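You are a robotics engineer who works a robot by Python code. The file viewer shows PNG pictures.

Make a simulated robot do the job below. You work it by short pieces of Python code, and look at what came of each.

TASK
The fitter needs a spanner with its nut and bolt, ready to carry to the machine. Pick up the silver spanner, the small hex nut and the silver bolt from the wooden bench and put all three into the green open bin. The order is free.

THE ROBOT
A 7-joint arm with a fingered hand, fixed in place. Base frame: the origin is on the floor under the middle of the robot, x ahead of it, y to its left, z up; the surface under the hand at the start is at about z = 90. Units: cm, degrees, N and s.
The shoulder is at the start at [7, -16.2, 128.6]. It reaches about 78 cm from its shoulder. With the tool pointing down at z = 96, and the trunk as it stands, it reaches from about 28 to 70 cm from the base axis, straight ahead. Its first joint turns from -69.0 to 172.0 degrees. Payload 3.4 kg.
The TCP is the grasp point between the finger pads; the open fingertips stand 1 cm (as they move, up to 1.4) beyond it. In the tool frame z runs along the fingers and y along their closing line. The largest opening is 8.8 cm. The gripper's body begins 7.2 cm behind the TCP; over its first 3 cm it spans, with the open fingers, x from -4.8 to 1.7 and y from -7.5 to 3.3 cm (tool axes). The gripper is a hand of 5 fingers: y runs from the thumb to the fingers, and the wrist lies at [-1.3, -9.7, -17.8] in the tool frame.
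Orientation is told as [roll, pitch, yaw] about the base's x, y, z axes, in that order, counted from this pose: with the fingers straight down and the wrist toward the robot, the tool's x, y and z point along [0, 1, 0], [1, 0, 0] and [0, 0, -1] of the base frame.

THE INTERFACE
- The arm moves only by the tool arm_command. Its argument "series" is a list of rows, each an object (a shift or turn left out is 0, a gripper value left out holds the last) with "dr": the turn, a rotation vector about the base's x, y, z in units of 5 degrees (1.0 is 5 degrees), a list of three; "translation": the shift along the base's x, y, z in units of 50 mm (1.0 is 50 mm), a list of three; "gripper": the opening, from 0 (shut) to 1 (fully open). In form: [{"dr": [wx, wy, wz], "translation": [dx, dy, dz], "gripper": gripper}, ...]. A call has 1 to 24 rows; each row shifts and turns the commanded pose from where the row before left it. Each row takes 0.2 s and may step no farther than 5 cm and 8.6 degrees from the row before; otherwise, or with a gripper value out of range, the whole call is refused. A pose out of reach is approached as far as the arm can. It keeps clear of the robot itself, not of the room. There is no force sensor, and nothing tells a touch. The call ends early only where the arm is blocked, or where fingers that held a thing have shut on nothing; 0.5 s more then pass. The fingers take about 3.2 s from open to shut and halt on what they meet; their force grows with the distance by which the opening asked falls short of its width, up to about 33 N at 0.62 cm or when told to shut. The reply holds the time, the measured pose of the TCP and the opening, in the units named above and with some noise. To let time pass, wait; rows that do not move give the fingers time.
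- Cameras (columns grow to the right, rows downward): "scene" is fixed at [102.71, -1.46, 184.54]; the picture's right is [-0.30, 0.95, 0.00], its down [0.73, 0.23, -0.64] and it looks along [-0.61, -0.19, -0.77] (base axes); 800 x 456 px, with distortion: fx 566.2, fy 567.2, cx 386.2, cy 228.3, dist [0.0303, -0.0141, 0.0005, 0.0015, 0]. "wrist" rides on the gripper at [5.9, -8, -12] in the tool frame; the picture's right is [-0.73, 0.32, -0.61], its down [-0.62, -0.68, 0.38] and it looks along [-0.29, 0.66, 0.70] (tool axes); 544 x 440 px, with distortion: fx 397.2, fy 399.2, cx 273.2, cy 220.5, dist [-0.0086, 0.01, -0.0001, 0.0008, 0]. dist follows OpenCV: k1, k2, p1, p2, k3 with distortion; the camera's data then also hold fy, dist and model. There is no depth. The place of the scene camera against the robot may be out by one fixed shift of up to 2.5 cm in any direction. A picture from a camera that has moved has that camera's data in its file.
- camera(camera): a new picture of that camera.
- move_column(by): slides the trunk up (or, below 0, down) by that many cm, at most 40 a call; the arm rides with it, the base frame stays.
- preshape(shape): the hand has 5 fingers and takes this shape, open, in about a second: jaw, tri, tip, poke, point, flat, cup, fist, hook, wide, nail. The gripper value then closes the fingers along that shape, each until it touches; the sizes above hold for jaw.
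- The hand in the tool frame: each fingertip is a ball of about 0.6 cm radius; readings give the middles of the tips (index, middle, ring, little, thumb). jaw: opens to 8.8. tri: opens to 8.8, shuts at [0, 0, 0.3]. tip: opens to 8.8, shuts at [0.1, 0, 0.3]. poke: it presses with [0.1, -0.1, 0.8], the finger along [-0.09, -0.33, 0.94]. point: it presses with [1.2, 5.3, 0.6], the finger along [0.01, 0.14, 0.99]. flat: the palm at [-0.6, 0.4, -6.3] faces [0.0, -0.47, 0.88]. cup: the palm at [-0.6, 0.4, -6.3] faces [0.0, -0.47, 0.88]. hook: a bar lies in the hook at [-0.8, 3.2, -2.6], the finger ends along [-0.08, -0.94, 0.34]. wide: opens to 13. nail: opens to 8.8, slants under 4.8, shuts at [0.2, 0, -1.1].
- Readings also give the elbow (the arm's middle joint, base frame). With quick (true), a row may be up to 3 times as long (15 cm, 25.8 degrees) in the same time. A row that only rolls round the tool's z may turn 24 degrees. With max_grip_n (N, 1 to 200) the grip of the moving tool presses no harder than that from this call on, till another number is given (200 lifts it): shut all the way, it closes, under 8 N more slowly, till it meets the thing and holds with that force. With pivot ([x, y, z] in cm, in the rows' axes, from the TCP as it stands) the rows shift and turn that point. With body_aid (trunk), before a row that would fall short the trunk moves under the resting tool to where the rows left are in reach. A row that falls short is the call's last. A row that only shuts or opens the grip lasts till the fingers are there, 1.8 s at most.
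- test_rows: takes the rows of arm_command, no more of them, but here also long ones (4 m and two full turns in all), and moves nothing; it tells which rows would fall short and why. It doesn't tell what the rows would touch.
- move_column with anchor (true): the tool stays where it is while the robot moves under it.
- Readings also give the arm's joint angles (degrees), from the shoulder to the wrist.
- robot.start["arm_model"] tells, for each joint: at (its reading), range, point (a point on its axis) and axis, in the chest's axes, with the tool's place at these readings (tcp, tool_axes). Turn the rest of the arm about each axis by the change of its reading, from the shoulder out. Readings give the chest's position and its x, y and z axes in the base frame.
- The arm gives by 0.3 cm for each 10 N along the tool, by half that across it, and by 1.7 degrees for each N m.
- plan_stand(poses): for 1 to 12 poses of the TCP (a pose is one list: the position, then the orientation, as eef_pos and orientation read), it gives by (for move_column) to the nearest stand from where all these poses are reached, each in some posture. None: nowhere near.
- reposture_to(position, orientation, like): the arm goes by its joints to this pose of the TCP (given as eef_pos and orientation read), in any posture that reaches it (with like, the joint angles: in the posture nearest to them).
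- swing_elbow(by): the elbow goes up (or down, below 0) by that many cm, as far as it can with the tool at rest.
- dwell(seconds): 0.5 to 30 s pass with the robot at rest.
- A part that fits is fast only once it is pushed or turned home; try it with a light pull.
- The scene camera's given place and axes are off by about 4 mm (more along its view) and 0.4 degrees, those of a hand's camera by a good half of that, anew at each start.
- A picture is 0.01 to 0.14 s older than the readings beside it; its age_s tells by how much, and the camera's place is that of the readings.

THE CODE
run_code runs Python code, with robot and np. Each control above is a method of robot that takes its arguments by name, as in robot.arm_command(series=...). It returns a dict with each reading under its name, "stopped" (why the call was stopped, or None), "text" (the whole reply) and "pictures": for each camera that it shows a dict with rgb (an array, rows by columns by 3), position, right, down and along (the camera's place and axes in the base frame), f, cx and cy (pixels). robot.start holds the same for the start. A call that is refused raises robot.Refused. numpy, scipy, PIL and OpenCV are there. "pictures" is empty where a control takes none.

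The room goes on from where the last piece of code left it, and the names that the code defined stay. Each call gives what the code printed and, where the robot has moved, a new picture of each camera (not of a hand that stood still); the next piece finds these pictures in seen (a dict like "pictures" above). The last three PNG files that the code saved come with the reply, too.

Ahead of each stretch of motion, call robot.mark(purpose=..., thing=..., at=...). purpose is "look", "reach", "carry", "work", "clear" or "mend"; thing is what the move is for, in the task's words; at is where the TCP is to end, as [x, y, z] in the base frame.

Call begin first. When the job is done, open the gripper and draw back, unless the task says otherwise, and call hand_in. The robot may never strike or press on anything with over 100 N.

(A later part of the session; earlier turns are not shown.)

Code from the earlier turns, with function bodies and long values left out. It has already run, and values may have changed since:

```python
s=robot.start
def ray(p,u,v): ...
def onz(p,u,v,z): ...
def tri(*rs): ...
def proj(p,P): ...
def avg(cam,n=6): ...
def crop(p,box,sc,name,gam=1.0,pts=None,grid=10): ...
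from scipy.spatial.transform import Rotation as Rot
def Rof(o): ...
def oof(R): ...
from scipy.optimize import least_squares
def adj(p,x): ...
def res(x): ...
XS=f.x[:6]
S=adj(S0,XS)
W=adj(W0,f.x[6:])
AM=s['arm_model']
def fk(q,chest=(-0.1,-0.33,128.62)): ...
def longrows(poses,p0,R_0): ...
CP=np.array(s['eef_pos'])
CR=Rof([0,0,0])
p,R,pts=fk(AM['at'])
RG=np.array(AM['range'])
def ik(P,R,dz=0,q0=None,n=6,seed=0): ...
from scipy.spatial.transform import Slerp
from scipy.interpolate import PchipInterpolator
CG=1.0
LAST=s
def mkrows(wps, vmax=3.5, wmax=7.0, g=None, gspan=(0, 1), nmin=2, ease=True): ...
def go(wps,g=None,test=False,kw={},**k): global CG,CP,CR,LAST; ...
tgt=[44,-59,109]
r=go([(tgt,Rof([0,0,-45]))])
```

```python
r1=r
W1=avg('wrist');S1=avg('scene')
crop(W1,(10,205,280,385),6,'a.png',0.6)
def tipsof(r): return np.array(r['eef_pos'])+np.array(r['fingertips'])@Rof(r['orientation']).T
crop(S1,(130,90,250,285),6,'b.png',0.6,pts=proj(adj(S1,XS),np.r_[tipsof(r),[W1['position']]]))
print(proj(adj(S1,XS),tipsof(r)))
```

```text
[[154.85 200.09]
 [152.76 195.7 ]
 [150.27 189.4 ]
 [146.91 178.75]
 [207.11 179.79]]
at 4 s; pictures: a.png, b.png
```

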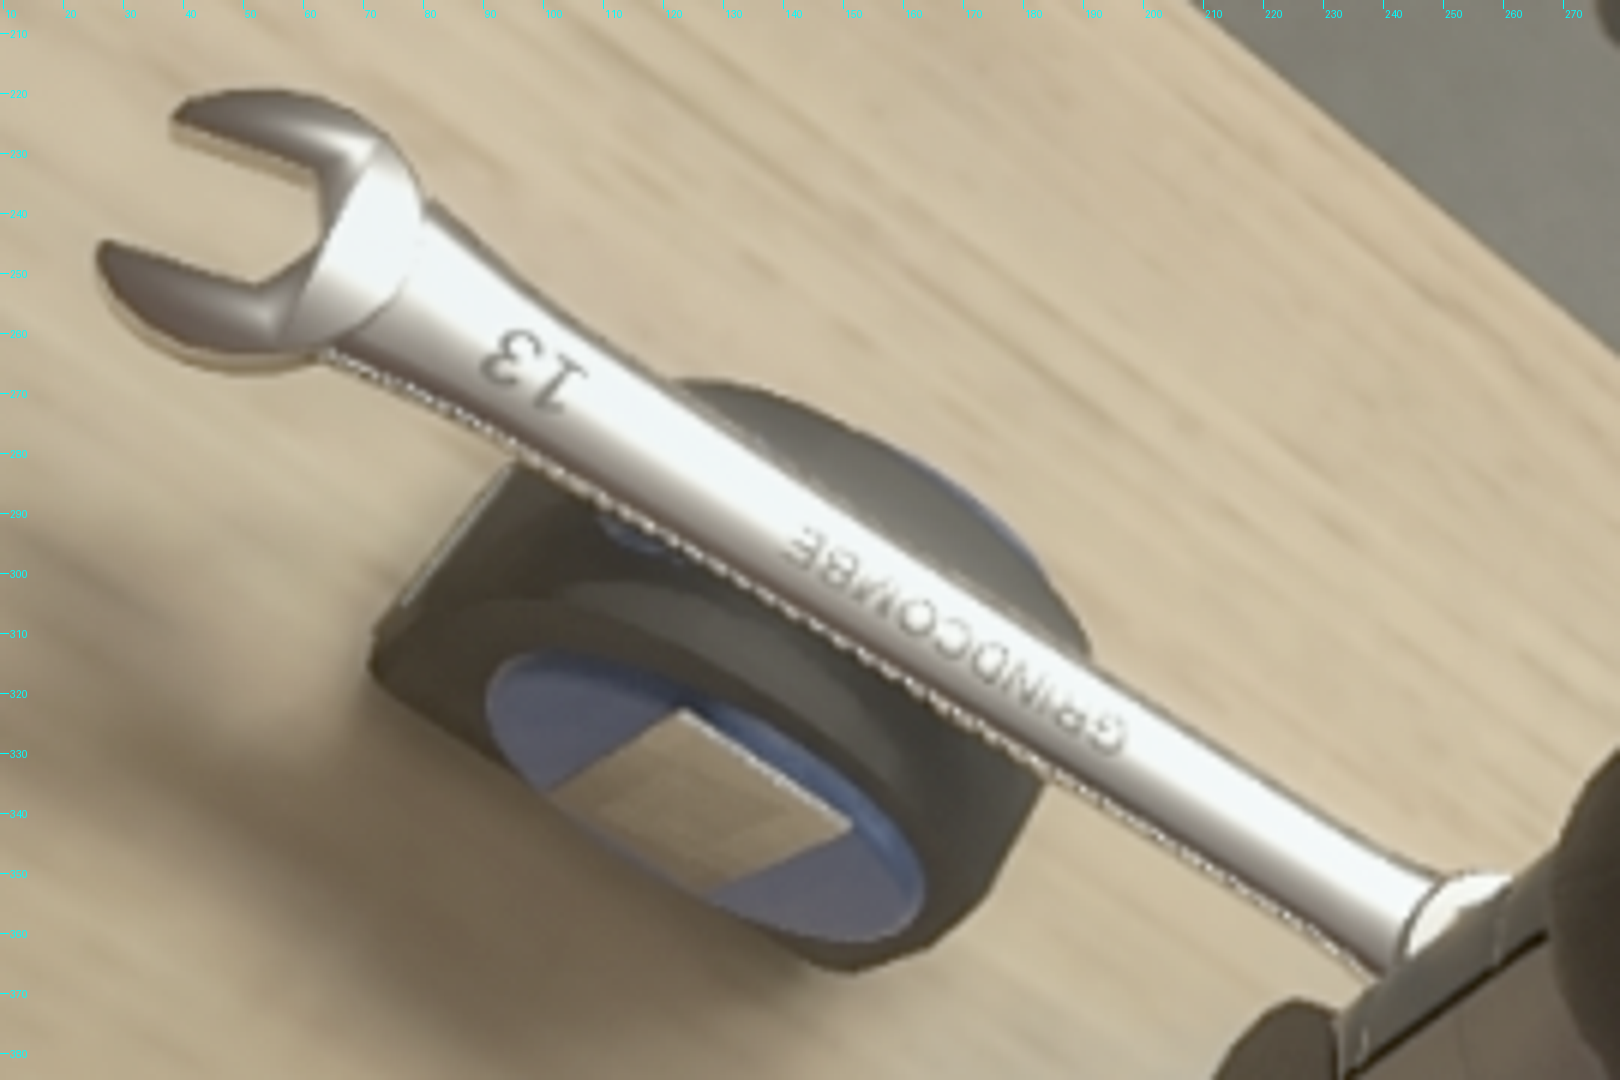

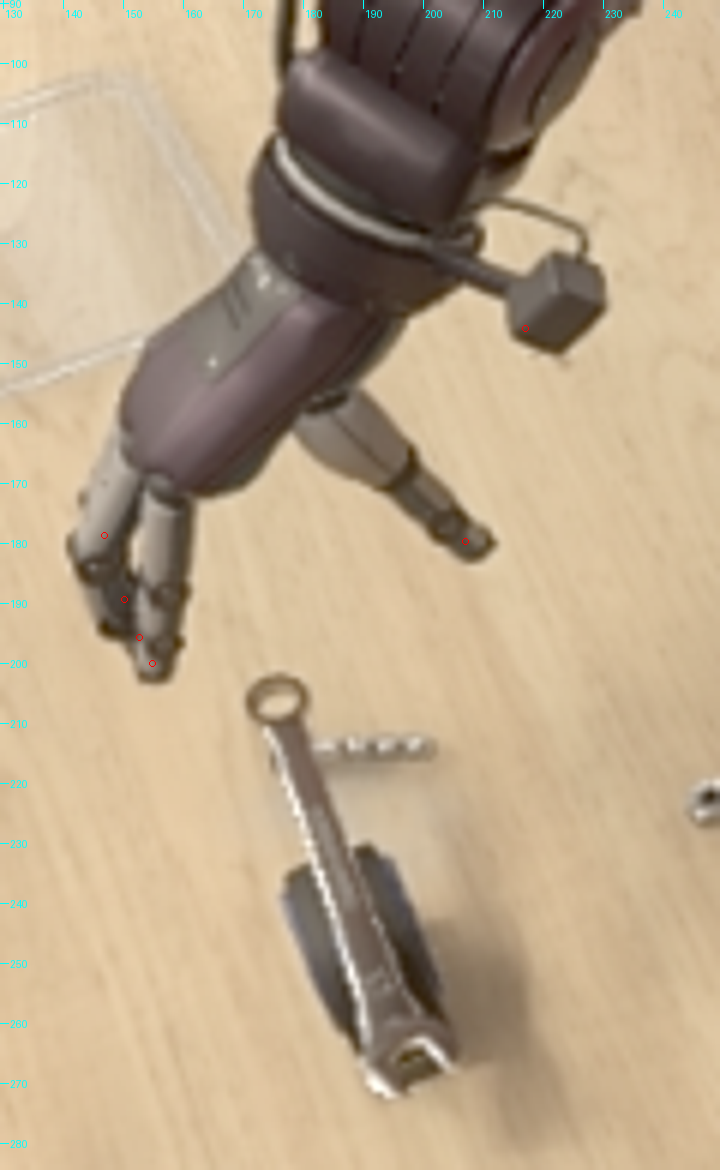

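```python
print('throat',tri(ray(S,198.8,263),ray(W,273.6,289.6),ray(W1,62.5,245.5)),tri(ray(S,198.8,263),ray(W1,62.5,245.5)))
print('tipA',tri(ray(S,206,267.3),ray(W,265.5,282),ray(W1,26,245)))
print('tipB',tri(ray(S,196.5,272),ray(W,272.5,278),ray(W1,38.5,224)))
print('ringjoin',tri(ray(S,177,210),ray(W1,245.3,355.8)))
print('13',tri(ray(S,192.7,253),ray(W,281,303.7),ray(W1,98.5,266.5)))
print('G',tri(ray(S,182,224),ray(W1,196,327.5)))
for z in (96.0,96.4):
    print(z)
    for a,b in [((121,268),(111,289)),((160,295),(149,313)),((191,314),(182,332.5)),((230,340),(221,357))]:
        A,B=onz(W1,*a,z),onz(W1,*b,z);print((A+B)/2,(A-B)@np.array([.707,-.707,0]))
print('tape corner',tri(ray(W,252.7,321),ray(W1,71,315)))
print('clip',tri(ray(W,259,334),ray(W1,100,336.5)),tri(ray(W,277.5,329),ray(W1,123.5,322.5)))
print(onz(W1,151,341.5,94.6),onz(W1,123.5,322.5,94.6))
print([onz(W1,*p,94.5) for p in [(152,366),(173,354),(183,336),(191,313)]])
```

```text
throat (array([ 50.98, -55.25,  96.32]), [0.23, 0.1, 0.32]) (array([ 51.  , -55.25,  96.42]), [0.27, 0.27])
tipA (array([ 51.31, -53.52,  96.05]), [0.19, 0.04, 0.2])
tipB (array([ 52.76, -54.49,  95.97]), [0.08, 0.09, 0.01])
ringjoin (array([ 41.78, -64.51,  98.91]), [0.15, 0.15])
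13 (array([ 49.42, -57.08,  96.81]), [0.04, 0.14, 0.16])
G (array([ 44.35, -61.98,  98.21]), [0.05, 0.05])
96.0
[ 48.77 -58.47  96.  ] 1.5291644081442928
[ 46.69 -60.67  96.  ] 1.45745631787975
[ 44.97 -62.66  96.  ] 1.4591052860056777
[ 42.59 -65.22  96.  ] 1.430309409108559
96.4
[ 48.67 -58.32  96.4 ] 1.5051586874512946
[ 46.62 -60.49  96.4 ] 1.4345763128894897
[ 44.93 -62.44  96.4 ] 1.4361993945456186
[ 42.59 -64.96  96.4 ] 1.407855572230878
tape corner (array([ 47.94, -56.96,  90.29]), [0.03, 0.03])
clip (array([ 45.86, -58.08,  91.91]), [0.11, 0.11]) (array([ 45.89, -58.24,  96.29]), [0.07, 0.07])
[ 44.45 -60.52  94.6 ] [ 46.08 -58.94  94.6 ]
[array([ 42.9, -60.3,  94.5]), array([ 43.26, -61.92,  94.5 ]), array([ 44.27, -62.96,  94.5 ]), array([ 45.75, -64.  ,  94.5 ])]
at 4 s; pictures: none, as the robot has not moved
```

```python
ea=np.array([1,1,0])/2**.5;eb=np.array([1,-1,0])/2**.5;ez=np.array([0,0,1.])
def ab(P): P=np.array(P);return np.stack([P@ea,P@eb,P@ez],-1)
Rg=Rof([-11,0,-45])
G=-12.6*ea+75.15*eb+98.0*ez
pre=G-Rg[:,2]*3.2
print(pre)
robot.mark(purpose='reach',thing='silver spanner',at=(G-Rg[:,2]*0.4).tolist())
r=go([(pre,Rg)],g=0.36,vmax=1.2,nmin=9)
W2=avg('wrist');S2=avg('scene');r2=r
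line=[G+Rg[:,0]*t-Rg[:,2]*0.2 for t in (-3.5,0,3,6,9.8)]
crop(W2,(0,60,400,400),4,'a.png',0.6,pts=proj(W2,np.r_[line,tipsof(r)]),grid=20)
crop(S2,(150,160,230,285),9,'b.png',0.6,pts=proj(adj(S2,XS),np.r_[line,tipsof(r)]))
```

```text
[ 44.66 -61.62 101.14]
9 rows time: 5.9
eef_pos: [44.73, -61.49, 101.16]
orientation: [-11.1, 0.1, -44.9]
grip_width: 3.03
shape: jaw
fingertips: [[0.53, 1.85, 0.32], [-0.84, 2.26, 0.36], [-2.26, 2.2, -0.01], [-3.61, 2.41, -0.95], [-0.03, -1.92, 0.24]]
joint angles: [37.0, 75.6, -40.3, 70.7, 47.2, -61.2, 41.7]
elbow: [14.79, -45.72, 122.23]
joints allow a turn about the tool's z of: [30.0, -60.0]
trunk travel left (down, up): [-77.2, 16.8]
chest position: [0.05, -0.31, 128.55]
chest axes: [[1.0, 0.0, -0.0003], [0.0, 1.0, 0.0027], [0.0003, -0.0027, 1.0]]
at 6 s; pictures: scene, wrist, a.png, b.png
```

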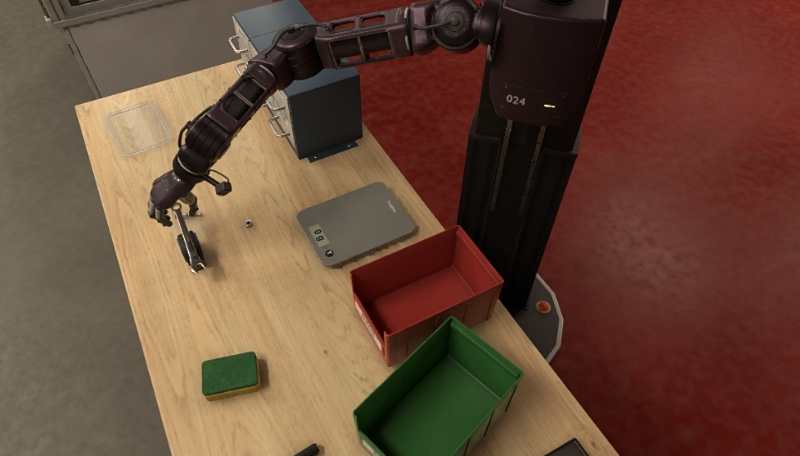

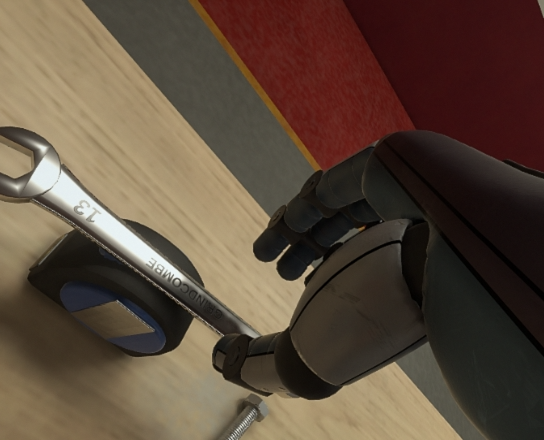

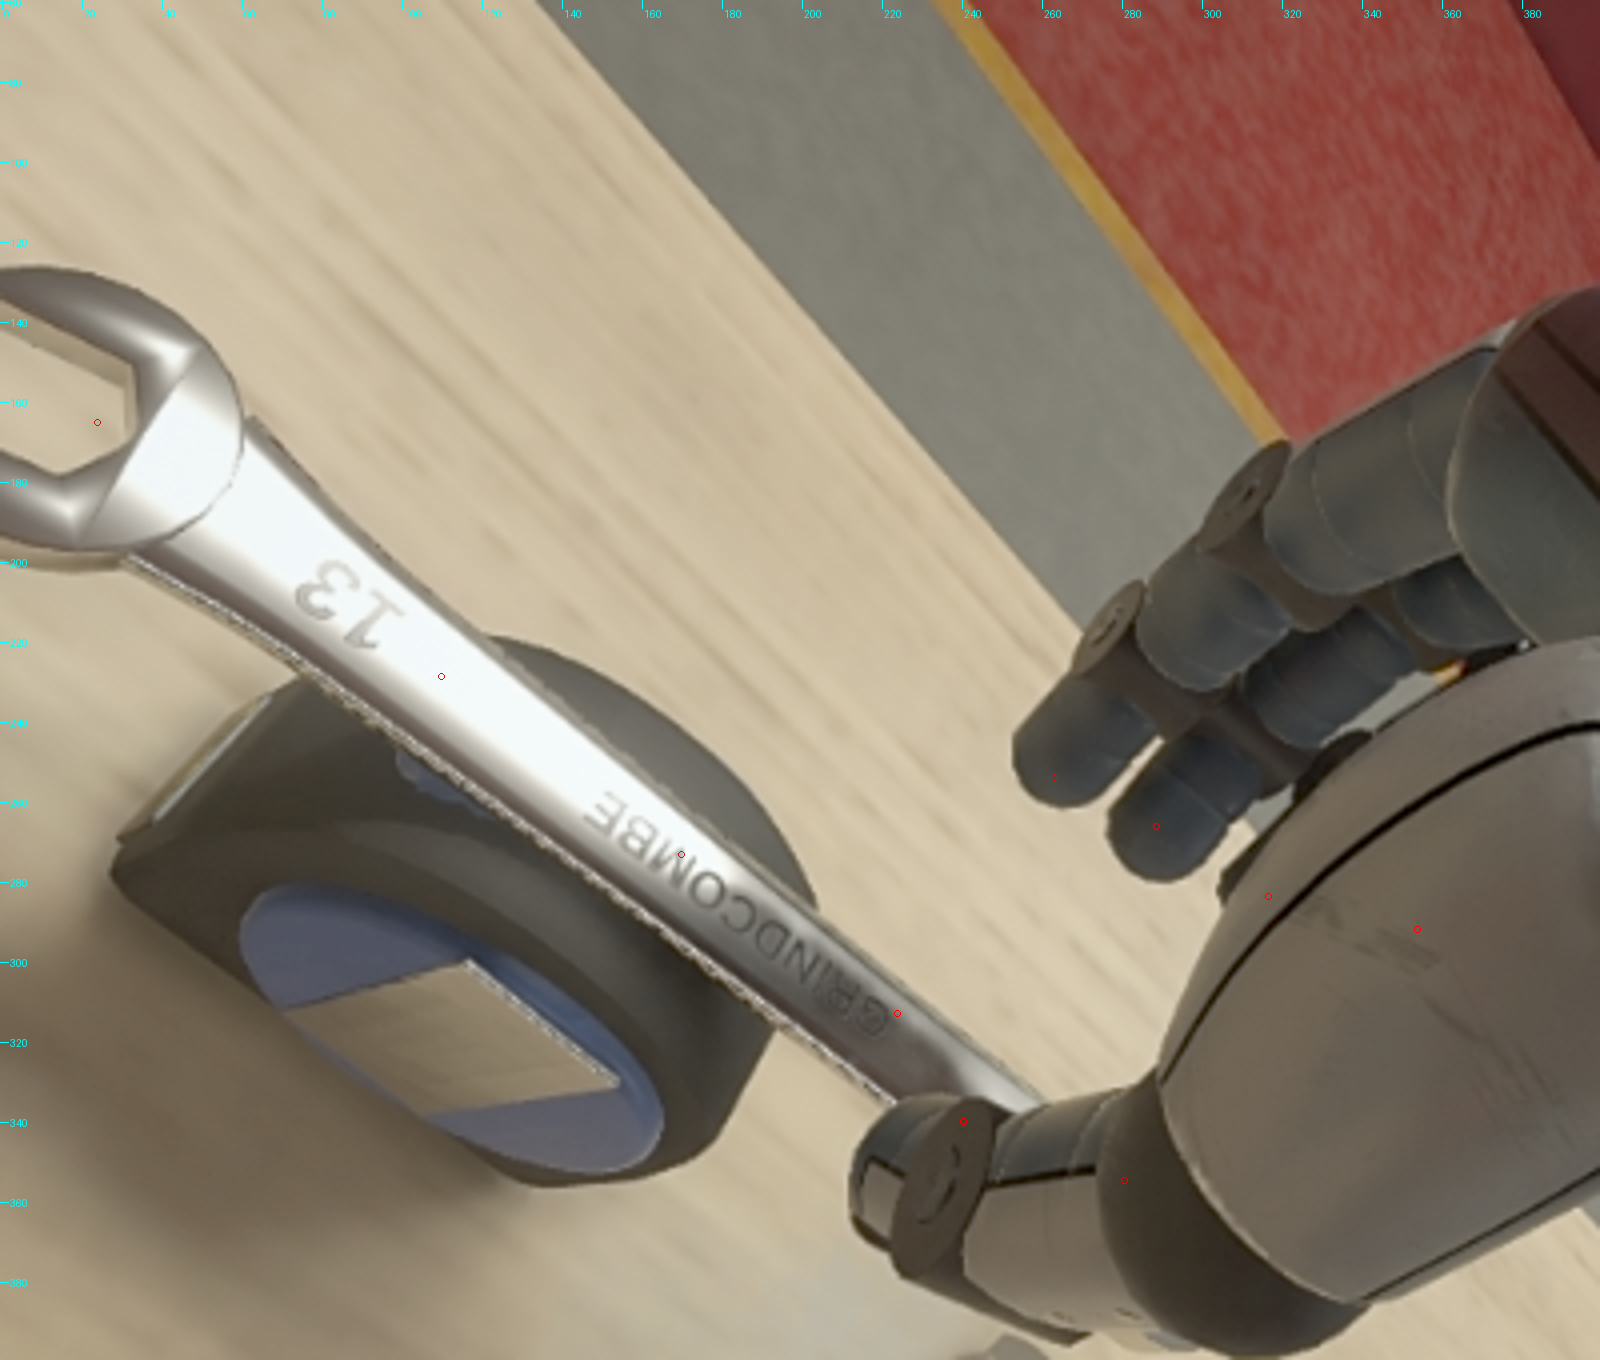

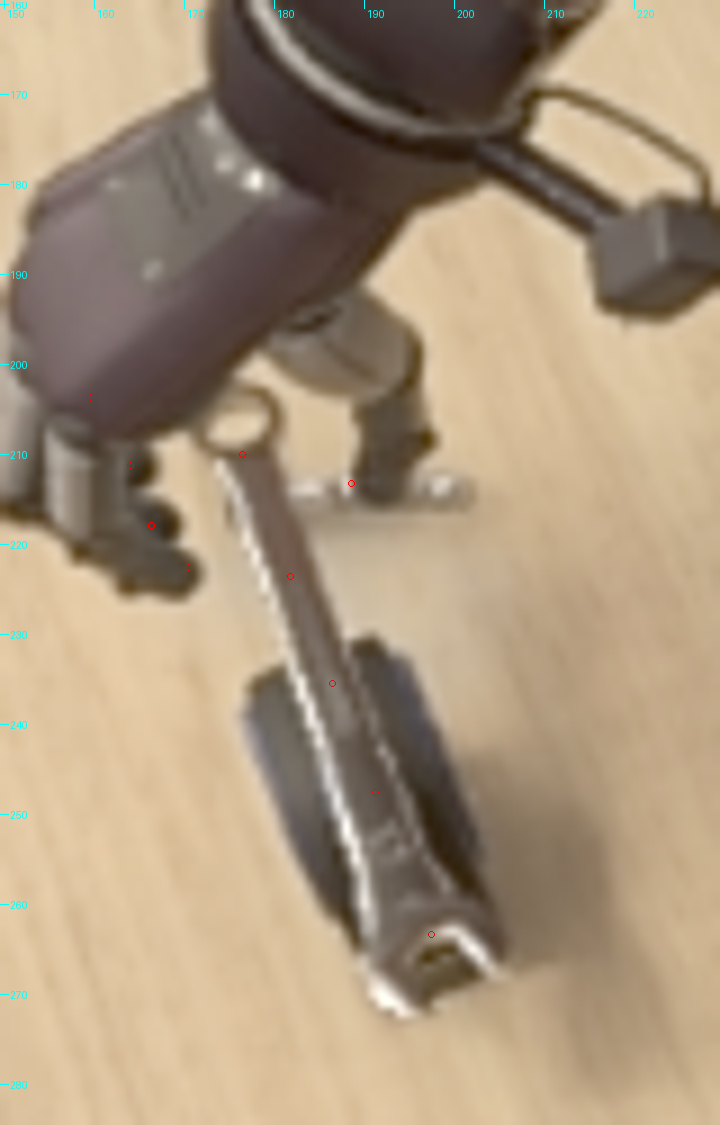

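```python
pairs={'jawc1':((62.3,233.5),(33,151)),'jawc2':((52,252),(14.3,178)),'13':((98.5,266.5),(86.5,211)),'E':((143,297.5),(150,262.8)),'O':((162.3,308.3),(177,282.2)),'G':((193.5,326.5),(217,313.7)),'clip1':((123.5,322.5),(116.3,299)),'clip2':((151.3,341.7),(154,329.5)),'corner':((71,315),(27,277.5))}
for k,(a,b) in pairs.items():
    P,e=tri(ray(W1,*a),ray(W2,*b));print(k,ab(P),e,(P-G)@Rg)
P,e=tri(ray(W,281,303.7),ray(W1,98.5,266.5),ray(W2,86.5,211));print(ab(P),e,(P-G)@Rg)
P,e=tri(ray(S,192.7,253),ray(W2,86.5,211));print(ab(P),e,(P-G)@Rg)
P,e=tri(ray(S,182,224.3),ray(W2,220,316));print(ab(P),e,(P-G)@Rg)
print('idx',(tri(ray(S,169.3,223.4),ray(W2,265.5,248))[0]-r['eef_pos'])@Rg,'mid',(tri(ray(S,167,217.5),ray(W2,290.3,266))[0]-r['eef_pos'])@Rg,'thumb',(tri(ray(S,191.7,212.7),ray(W2,231,352))[0]-r['eef_pos'])@Rg)
print(robot.camera(camera='wrist')['text'])
```

```text
jawc1 [-2.58 76.83 94.58] [0.08, 0.08] [10.49  1.68  1.44]
jawc2 [-2.89 75.52 94.31] [0.1, 0.1] [10.23  0.37  1.77]
13 [-5.63 75.77 95.87] [0.12, 0.12] [7.25 0.62 0.76]
E [-8.88 75.37 96.87] [0.07, 0.07] [3.87 0.22 0.4 ]
O [-10.21  75.29  97.35] [0.09, 0.09] [2.47 0.14 0.18]
G [-12.51  75.28  97.74] [0.12, 0.12] [0.13 0.13 0.23]
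clip1 [-8.86 73.62 96.09] [0.11, 0.11] [ 4.03 -1.53  1.16]
clip2 [-10.99  73.56  96.19] [0.1, 0.1] [ 1.92 -1.59  1.47]
corner [-6.36 73.7  91.49] [0.12, 0.12] [ 7.37 -1.45  5.2 ]
[-5.48 75.33 96.73] [0.17, 0.15, 0.16] [ 7.23  0.18 -0.11]
[-5.62 75.28 96.6 ] [0.01, 0.01] [7.12 0.13 0.04]
[-12.76  75.18  97.75] [0.02, 0.02] [-0.11  0.03  0.27]
idx [0.6  2.12 0.29] mid [-0.75  2.12  0.14] thumb [ 0.11 -2.5   0.21]
taken
at 6 s; pictures: none, as the robot has not moved
```

```python
def grip(g,n=1,**kw):
    global CG,LAST
    r=robot.arm_command(series=[dict(gripper=g)]*n,**kw);CG=g;LAST=r;print(r['text']);return r
Pg=G+0.05*Rg[:,2]+0.13*eb-0.1*ea
robot.mark(purpose='reach',thing='silver spanner',at=Pg.tolist())
r=go([(Pg,Rg)],g=0.26,vmax=1.0)
W3=avg('wrist',3);S3=avg('scene',3)
crop(W3,(100,150,400,400),4,'c.png',0.5,pts=proj(W3,tipsof(r)),grid=20)
r=grip(0.0,max_grip_n=16)
W4=avg('wrist');S4=avg('scene')
crop(W4,(100,150,400,400),4,'a.png',0.5,pts=proj(W4,tipsof(r)),grid=20)
crop(S4,(150,160,230,285),9,'b.png',0.6,pts=proj(adj(S4,XS),tipsof(r)))
```

```text
5 rows time: 7.4
eef_pos: [44.39, -62.1, 98.09]
orientation: [-11.1, 0.1, -44.9]
grip_width: 2.35
shape: jaw
fingertips: [[0.53, 1.85, 0.32], [-0.89, 1.81, 0.45], [-2.25, 1.84, 0.01], [-3.59, 2.02, -1.02], [-0.03, -1.79, 0.26]]
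joint angles: [34.1, 73.7, -41.0, 67.0, 46.4, -56.3, 42.2]
elbow: [14.53, -45.21, 121.36]
joints allow a turn about the tool's z of: [40.0, -50.0]
trunk travel left (down, up): [-77.2, 16.8]
chest position: [0.05, -0.32, 128.55]
chest axes: [[1.0, 0.0, -0.0003], [0.0, 1.0, 0.0028], [0.0003, -0.0028, 1.0]]
time: 9.0
eef_pos: [44.4, -62.08, 98.1]
orientation: [-11.1, 0.0, -44.9]
grip_width: 0.01
shape: jaw
fingertips: [[0.13, 0.41, 0.33], [-0.95, 0.13, 0.24], [-2.32, 0.17, -0.03], [-3.56, 0.49, -1.09], [-0.07, -0.12, -0.03]]
joint angles: [34.2, 73.7, -41.0, 67.0, 46.4, -56.3, 42.2]
elbow: [14.53, -45.21, 121.36]
joints allow a turn about the tool's z of: [40.0, -50.0]
trunk travel left (down, up): [-77.2, 16.8]
chest position: [0.05, -0.31, 128.55]
chest axes: [[1.0, 0.0, -0.0003], [0.0, 1.0, 0.0027], [0.0003, -0.0027, 1.0]]
at 9 s; pictures: scene, wrist, c.png, a.png, b.png
```

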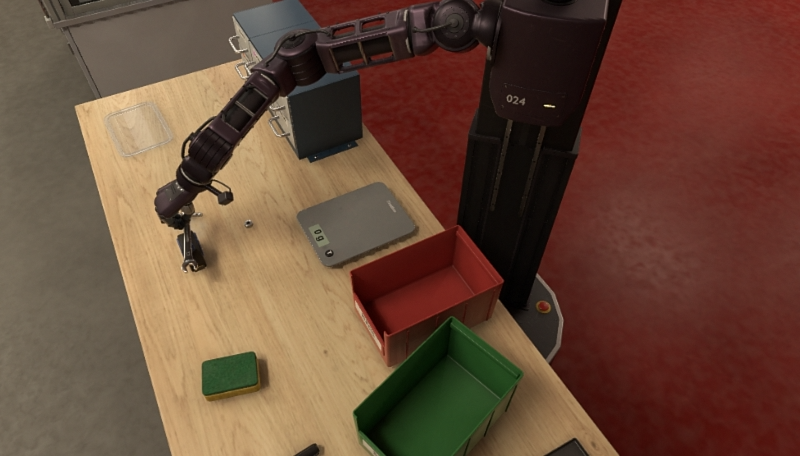

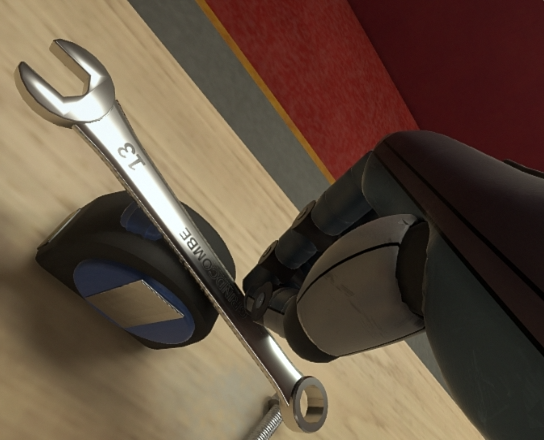

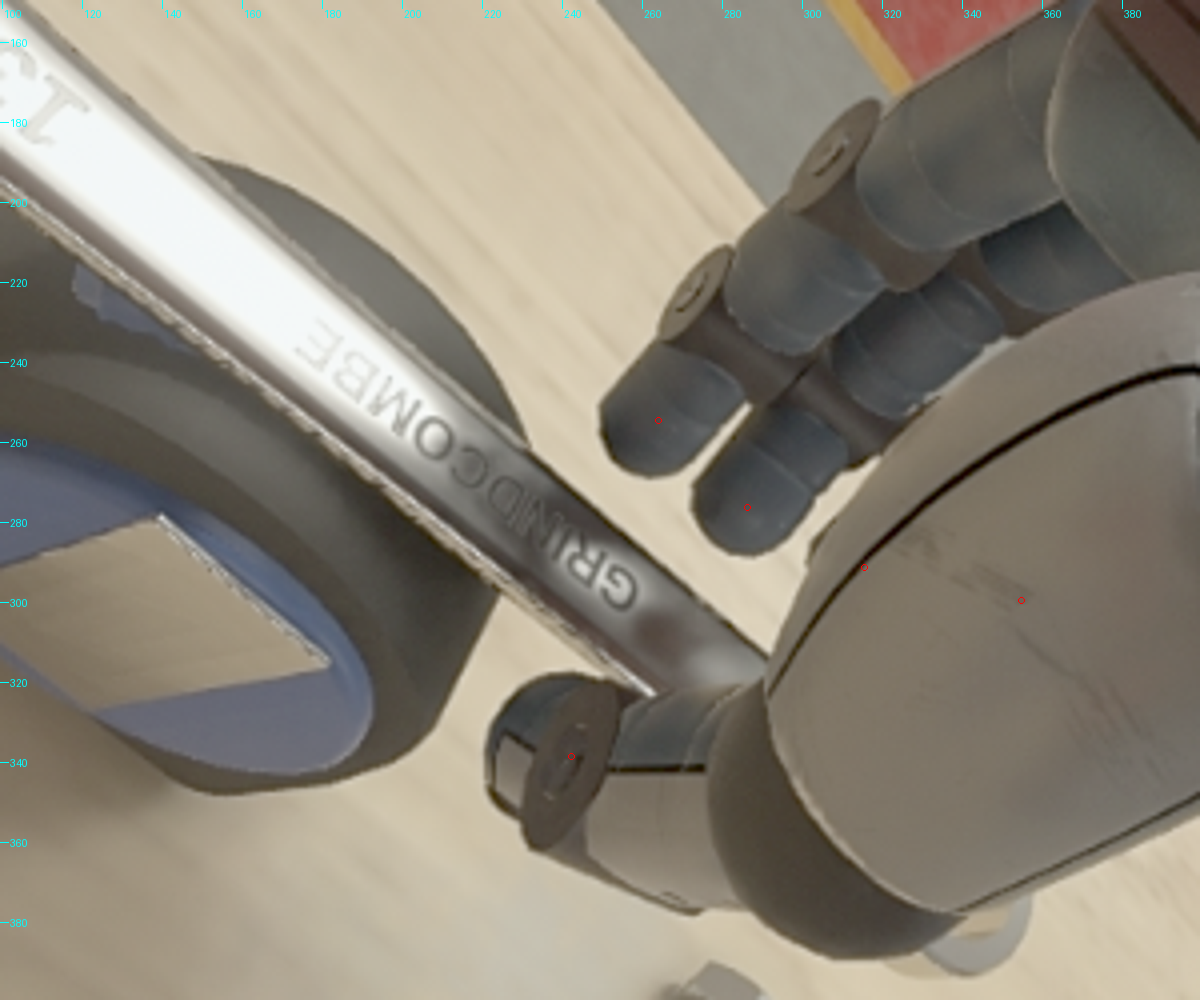

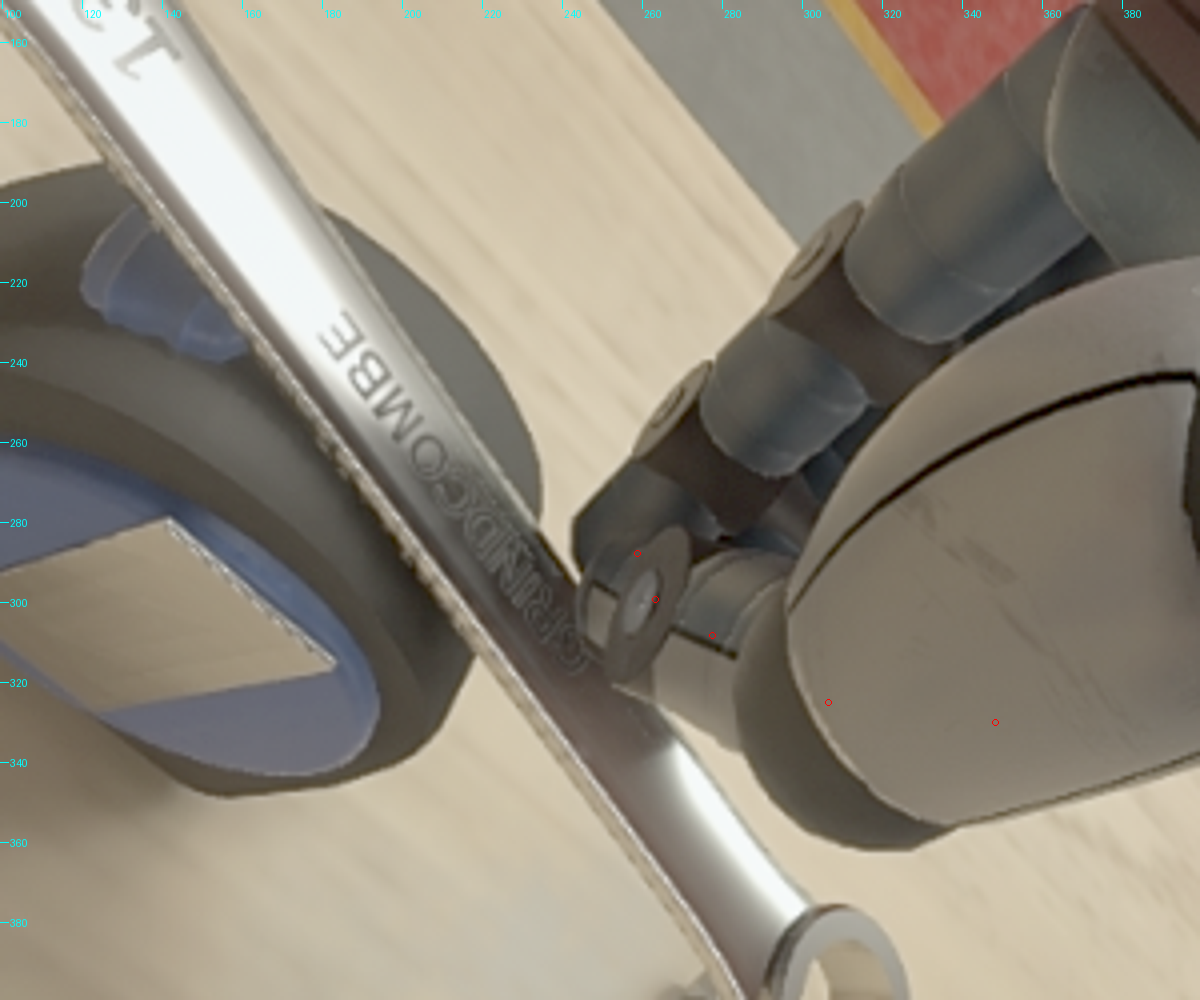

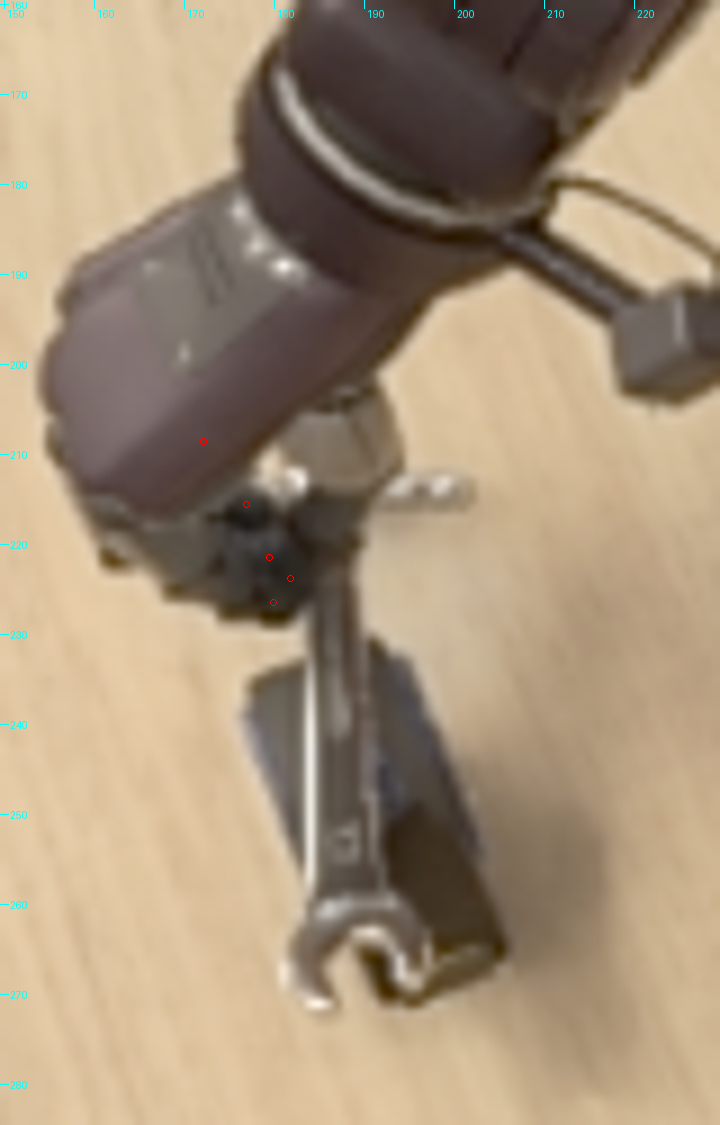

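```python
r4=r
crop(W4,(0,20,200,240),6,'a.png',0.6,grid=10)
crop(W4,(160,215,350,440),6,'b.png',0.5,grid=10)
crop(W3,(0,60,380,440),4,'c.png',0.6,grid=20)
```

```text
at 9 s; pictures: a.png, b.png, c.png
```

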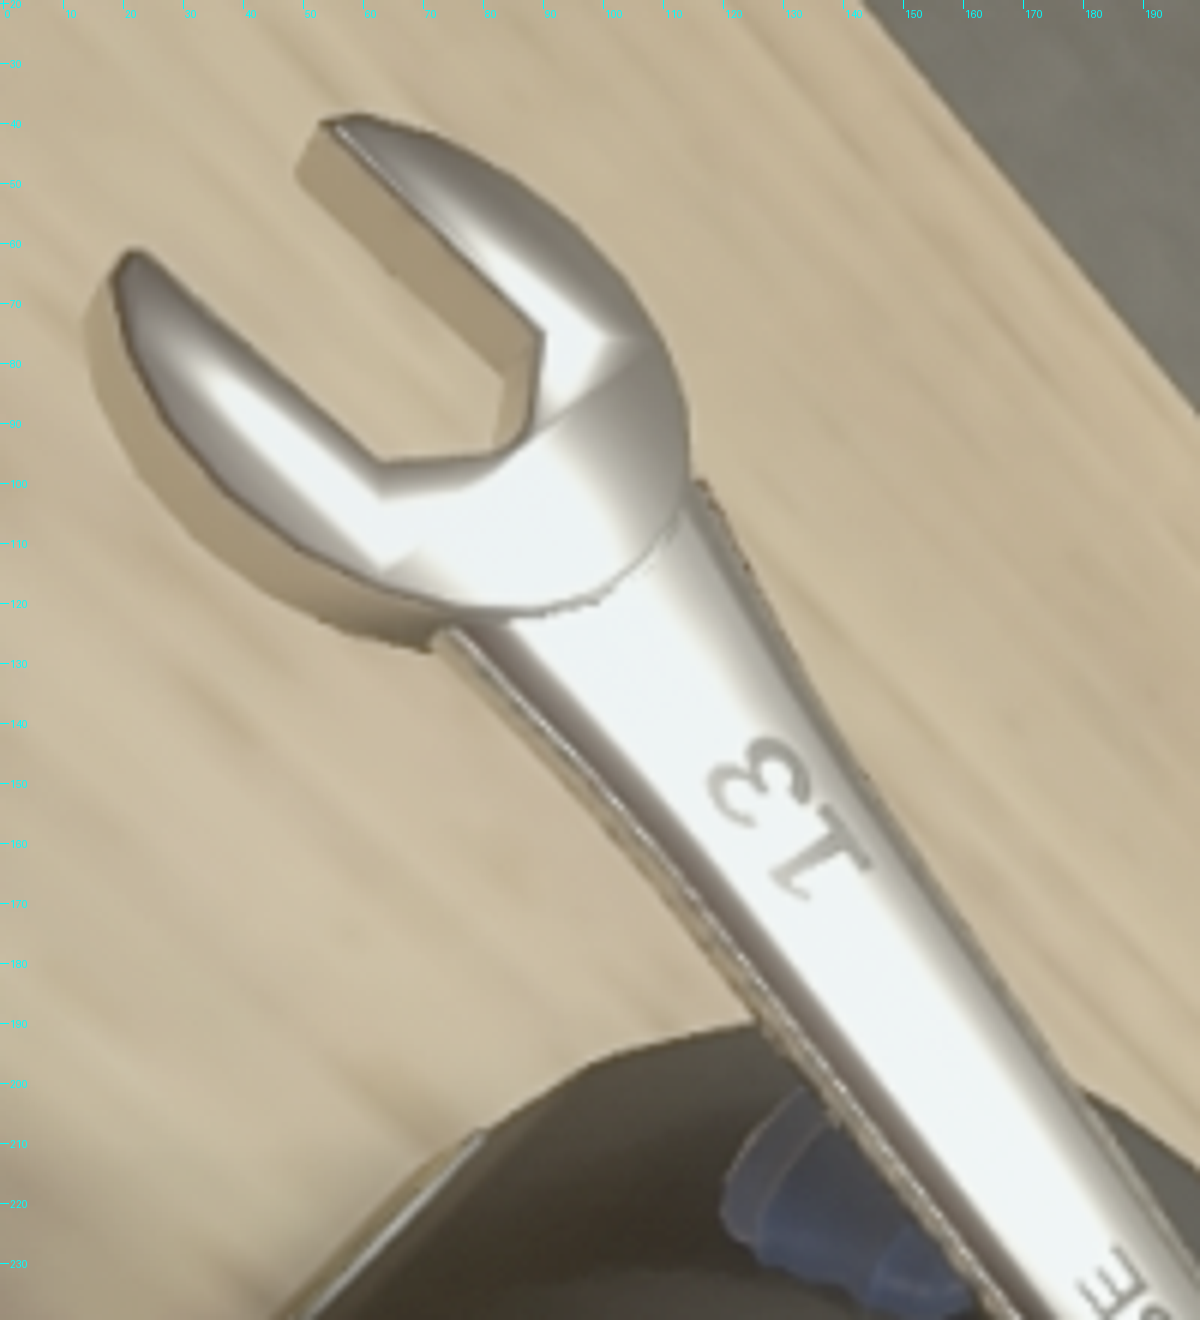

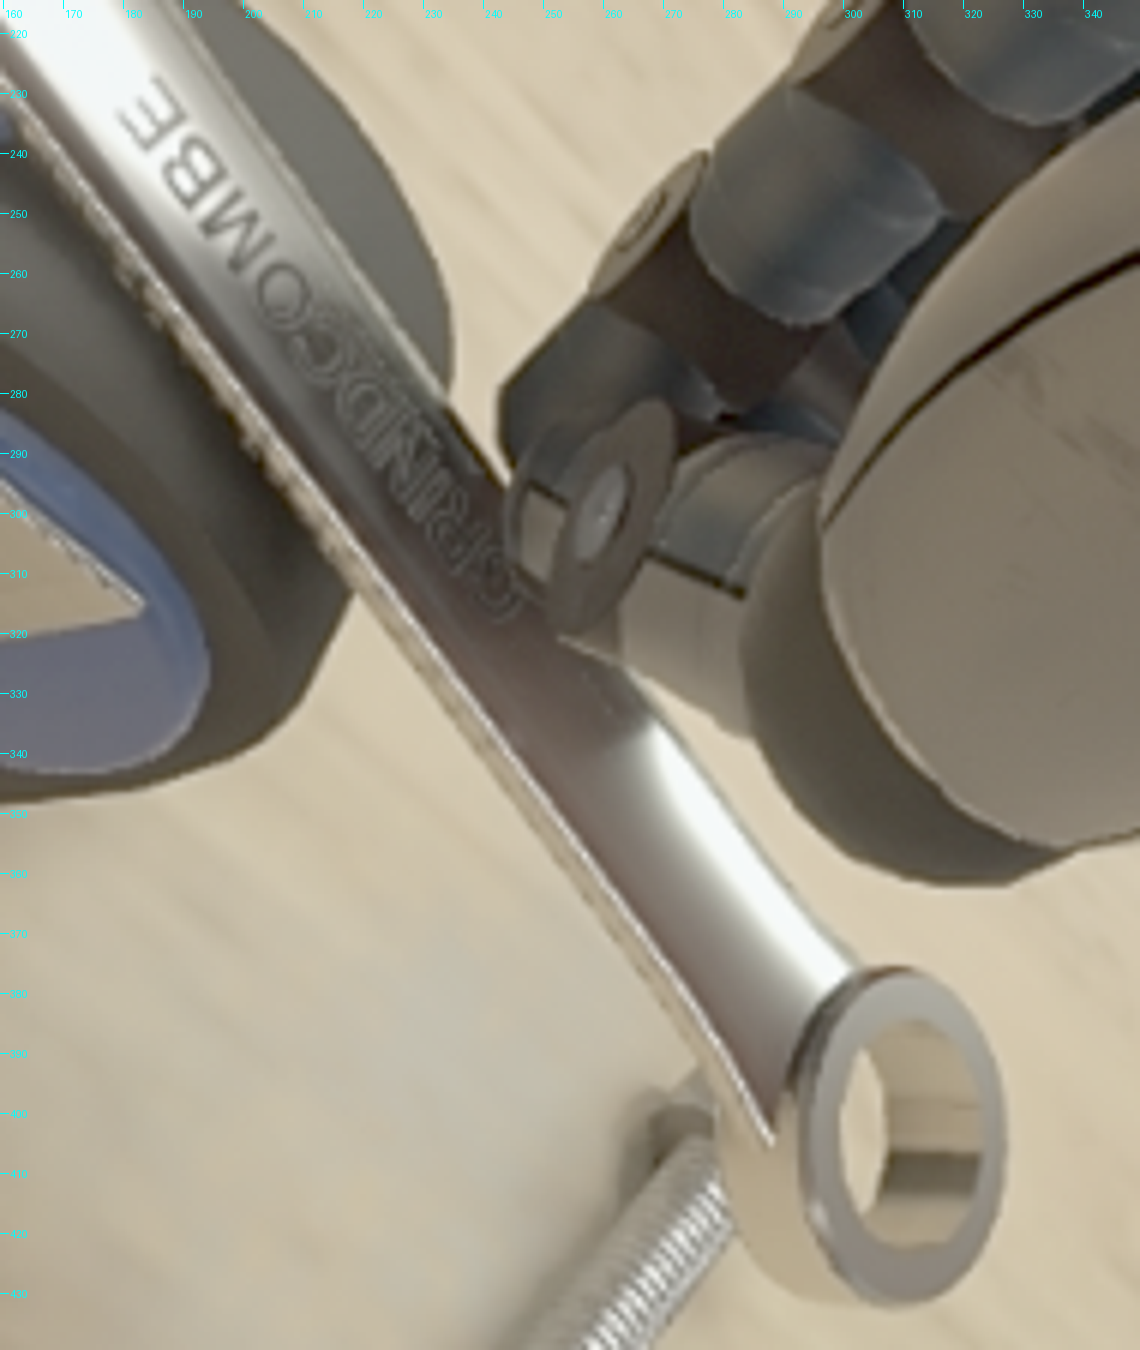

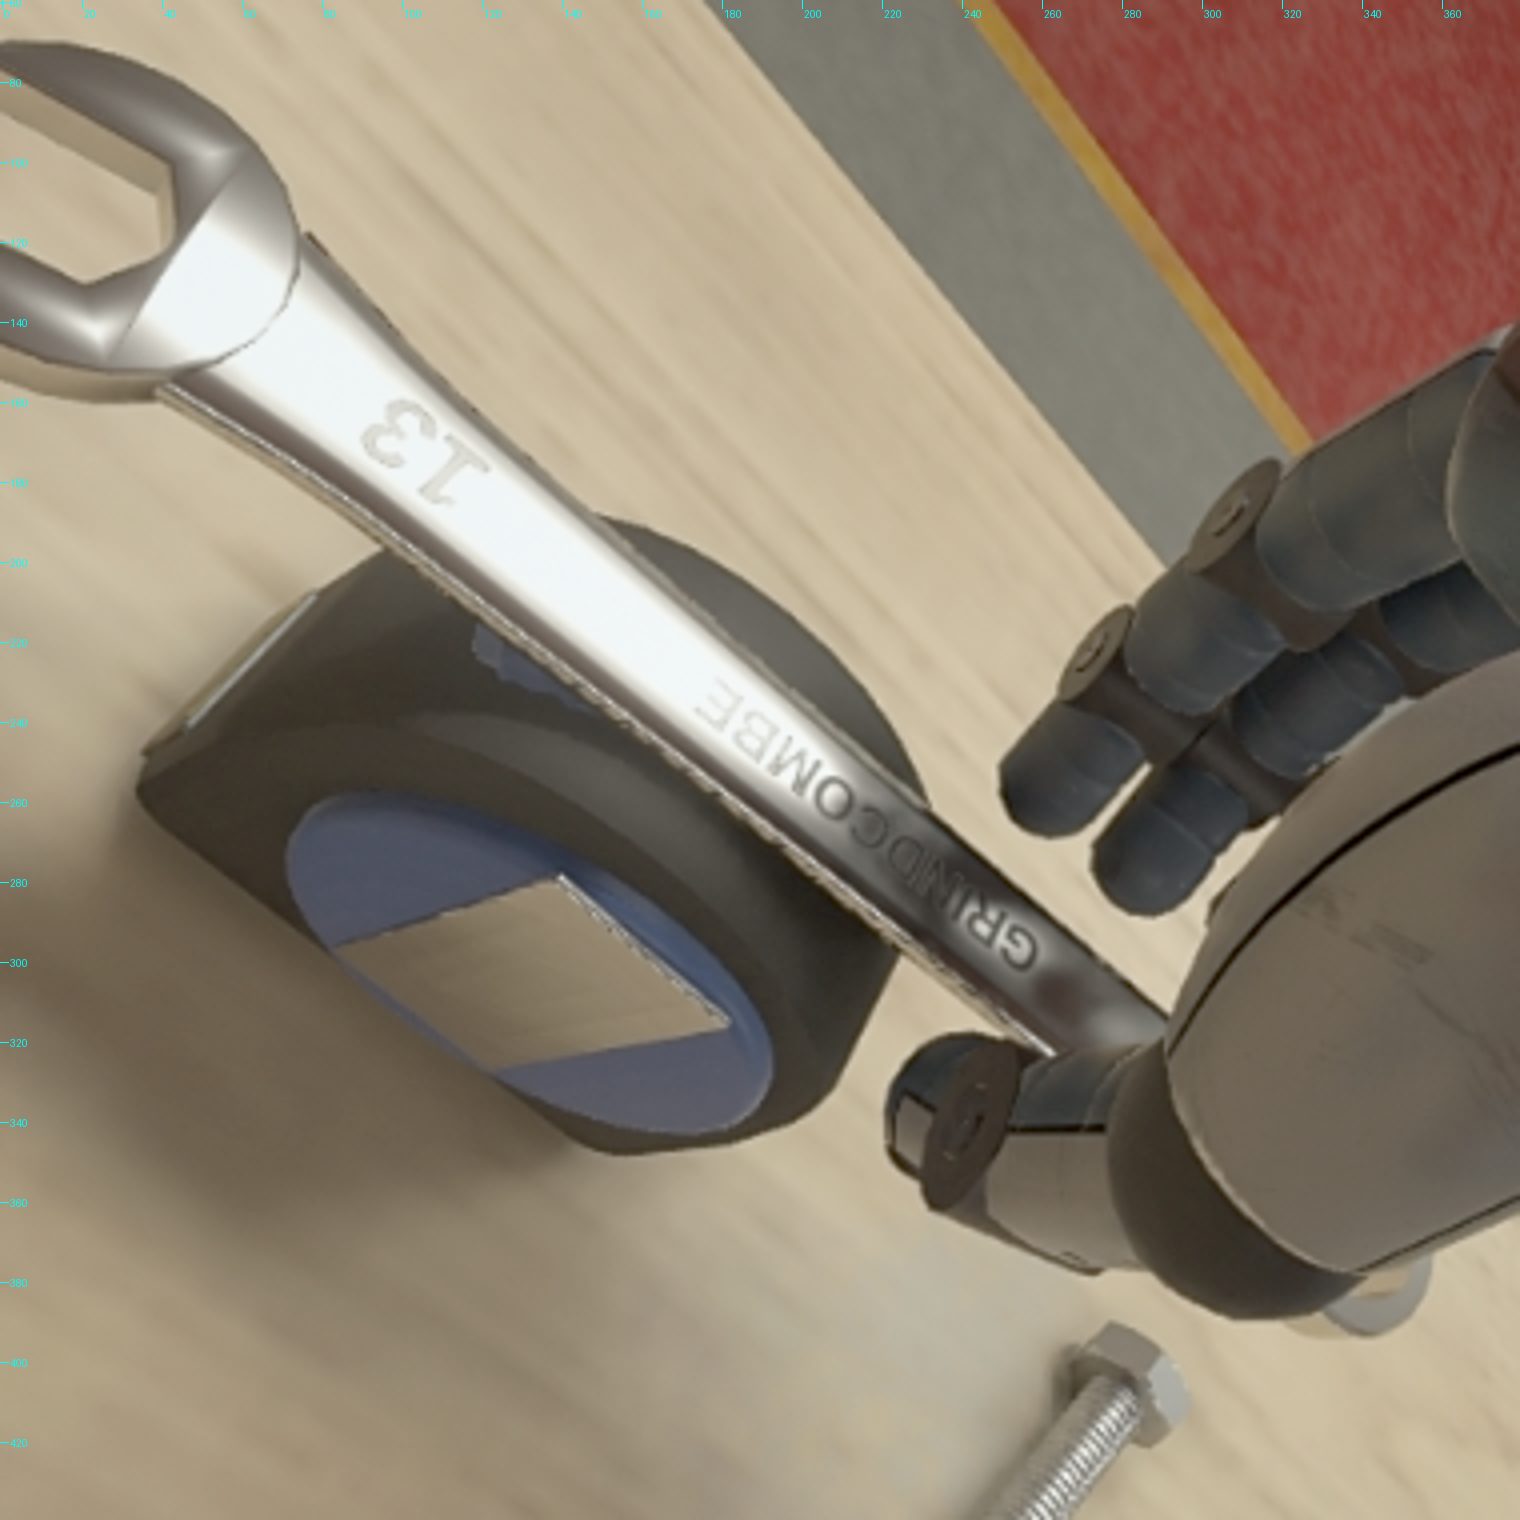

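```python
W5=avg('wrist');S5=avg('scene')
print(robot.camera(camera='wrist').keys())
print(np.abs(W5['rgb'].astype(float)-W4['rgb']).mean())
crop(W5,(160,215,350,440),6,'b.png',0.5,grid=10)
for w in (W1,W2,W3,W4,W5): print(ab(w['position']),w['along'],w['right'])
p3={'jawc1':(42,100.5),'jawc2':(20.5,130.5),'13':(104,172),'E':(178,235.5),'O':(209,258),'G':(253.5,297),'clip1':(139,278),'clip2':(181.5,315),'corner':(33,257)}
for k,(a,b) in pairs.items():
    P,e=tri(ray(W1,*a),ray(W2,*b),ray(W3,*p3[k]));P2,e2=tri(ray(W2,*b),ray(W3,*p3[k]));print(k,ab(P),e,ab(P2),e2)
print('now')
for k,(a,b) in {'tipB':((185.5,271.3),(54,39.5)),'tipA':((195.8,269),(21,61)),'throat':((189.5,262.7),(85,93.5)),'13':((187.7,253),(128,155.5))}.items():
    P,e=tri(ray(S,*a),ray(W4,*b));print(k,ab(P),e)
print(ab(onz(S,186.8,227,97.3)),ab(onz(W4,242,312,97.3)),ab(onz(W4,242,312,97.0)),ab(onz(W4,310,403,97.4)))
```

```text
dict_keys(['stopped', 'text', 'taken', 'pictures'])
2.602347927807487
[ -4.43  64.75 121.48] [ 0.26 -0.67 -0.69] [-0.28 -0.74  0.61]
[ -3.68  67.11 111.89] [ 0.17 -0.76 -0.63] [-0.19 -0.65  0.74]
[ -4.42  67.38 108.71] [ 0.17 -0.76 -0.63] [-0.19 -0.65  0.73]
[ -4.41  67.37 108.73] [ 0.17 -0.76 -0.63] [-0.19 -0.65  0.73]
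[ -4.41  67.37 108.73] [ 0.17 -0.76 -0.63] [-0.19 -0.65  0.73]
jawc1 [-2.63 76.3  95.64] [0.08, 0.12, 0.04] [-2.77 75.54 96.82] [0.03, 0.03]
jawc2 [-2.94 75.01 95.5 ] [0.1, 0.13, 0.03] [-3.08 74.29 96.81] [0.02, 0.02]
13 [-5.58 75.66 96.12] [0.1, 0.15, 0.07] [-5.45 74.76 97.55] [0.06, 0.06]
E [-8.86 75.41 96.82] [0.04, 0.1, 0.07] [-8.55 74.86 97.68] [0.07, 0.07]
O [-10.21  75.37  97.24] [0.05, 0.12, 0.08] [-9.87 74.88 97.98] [0.09, 0.09]
G [-12.61  75.39  97.51] [0.12, 0.13, 0.04] [-12.52  75.24  97.66] [0.08, 0.08]
clip1 [-8.93 73.76 95.72] [0.11, 0.13, 0.04] [-8.62 73.27 96.68] [0.07, 0.07]
clip2 [-11.1   73.69  95.83] [0.1, 0.12, 0.05] [-11.01  73.54  96.03] [0.07, 0.07]
corner [-6.42 73.96 90.6 ] [0.13, 0.12, 0.06] [-6.17 73.14 92.82] [0.04, 0.04]
now
tipB [-1.56 77.58 96.93] [0.11, 0.11]
tipA [-1.5  75.89 96.79] [0.14, 0.14]
throat [-3.24 76.52 97.15] [0.13, 0.13]
13 [-5.57 76.12 97.17] [0.0, 0.0]
[-12.06  74.53  97.3 ] [-12.49  74.65  97.3 ] [-12.71  74.85  97.  ] [-17.55  73.64  97.4 ]
at 9 s; pictures: b.png
```

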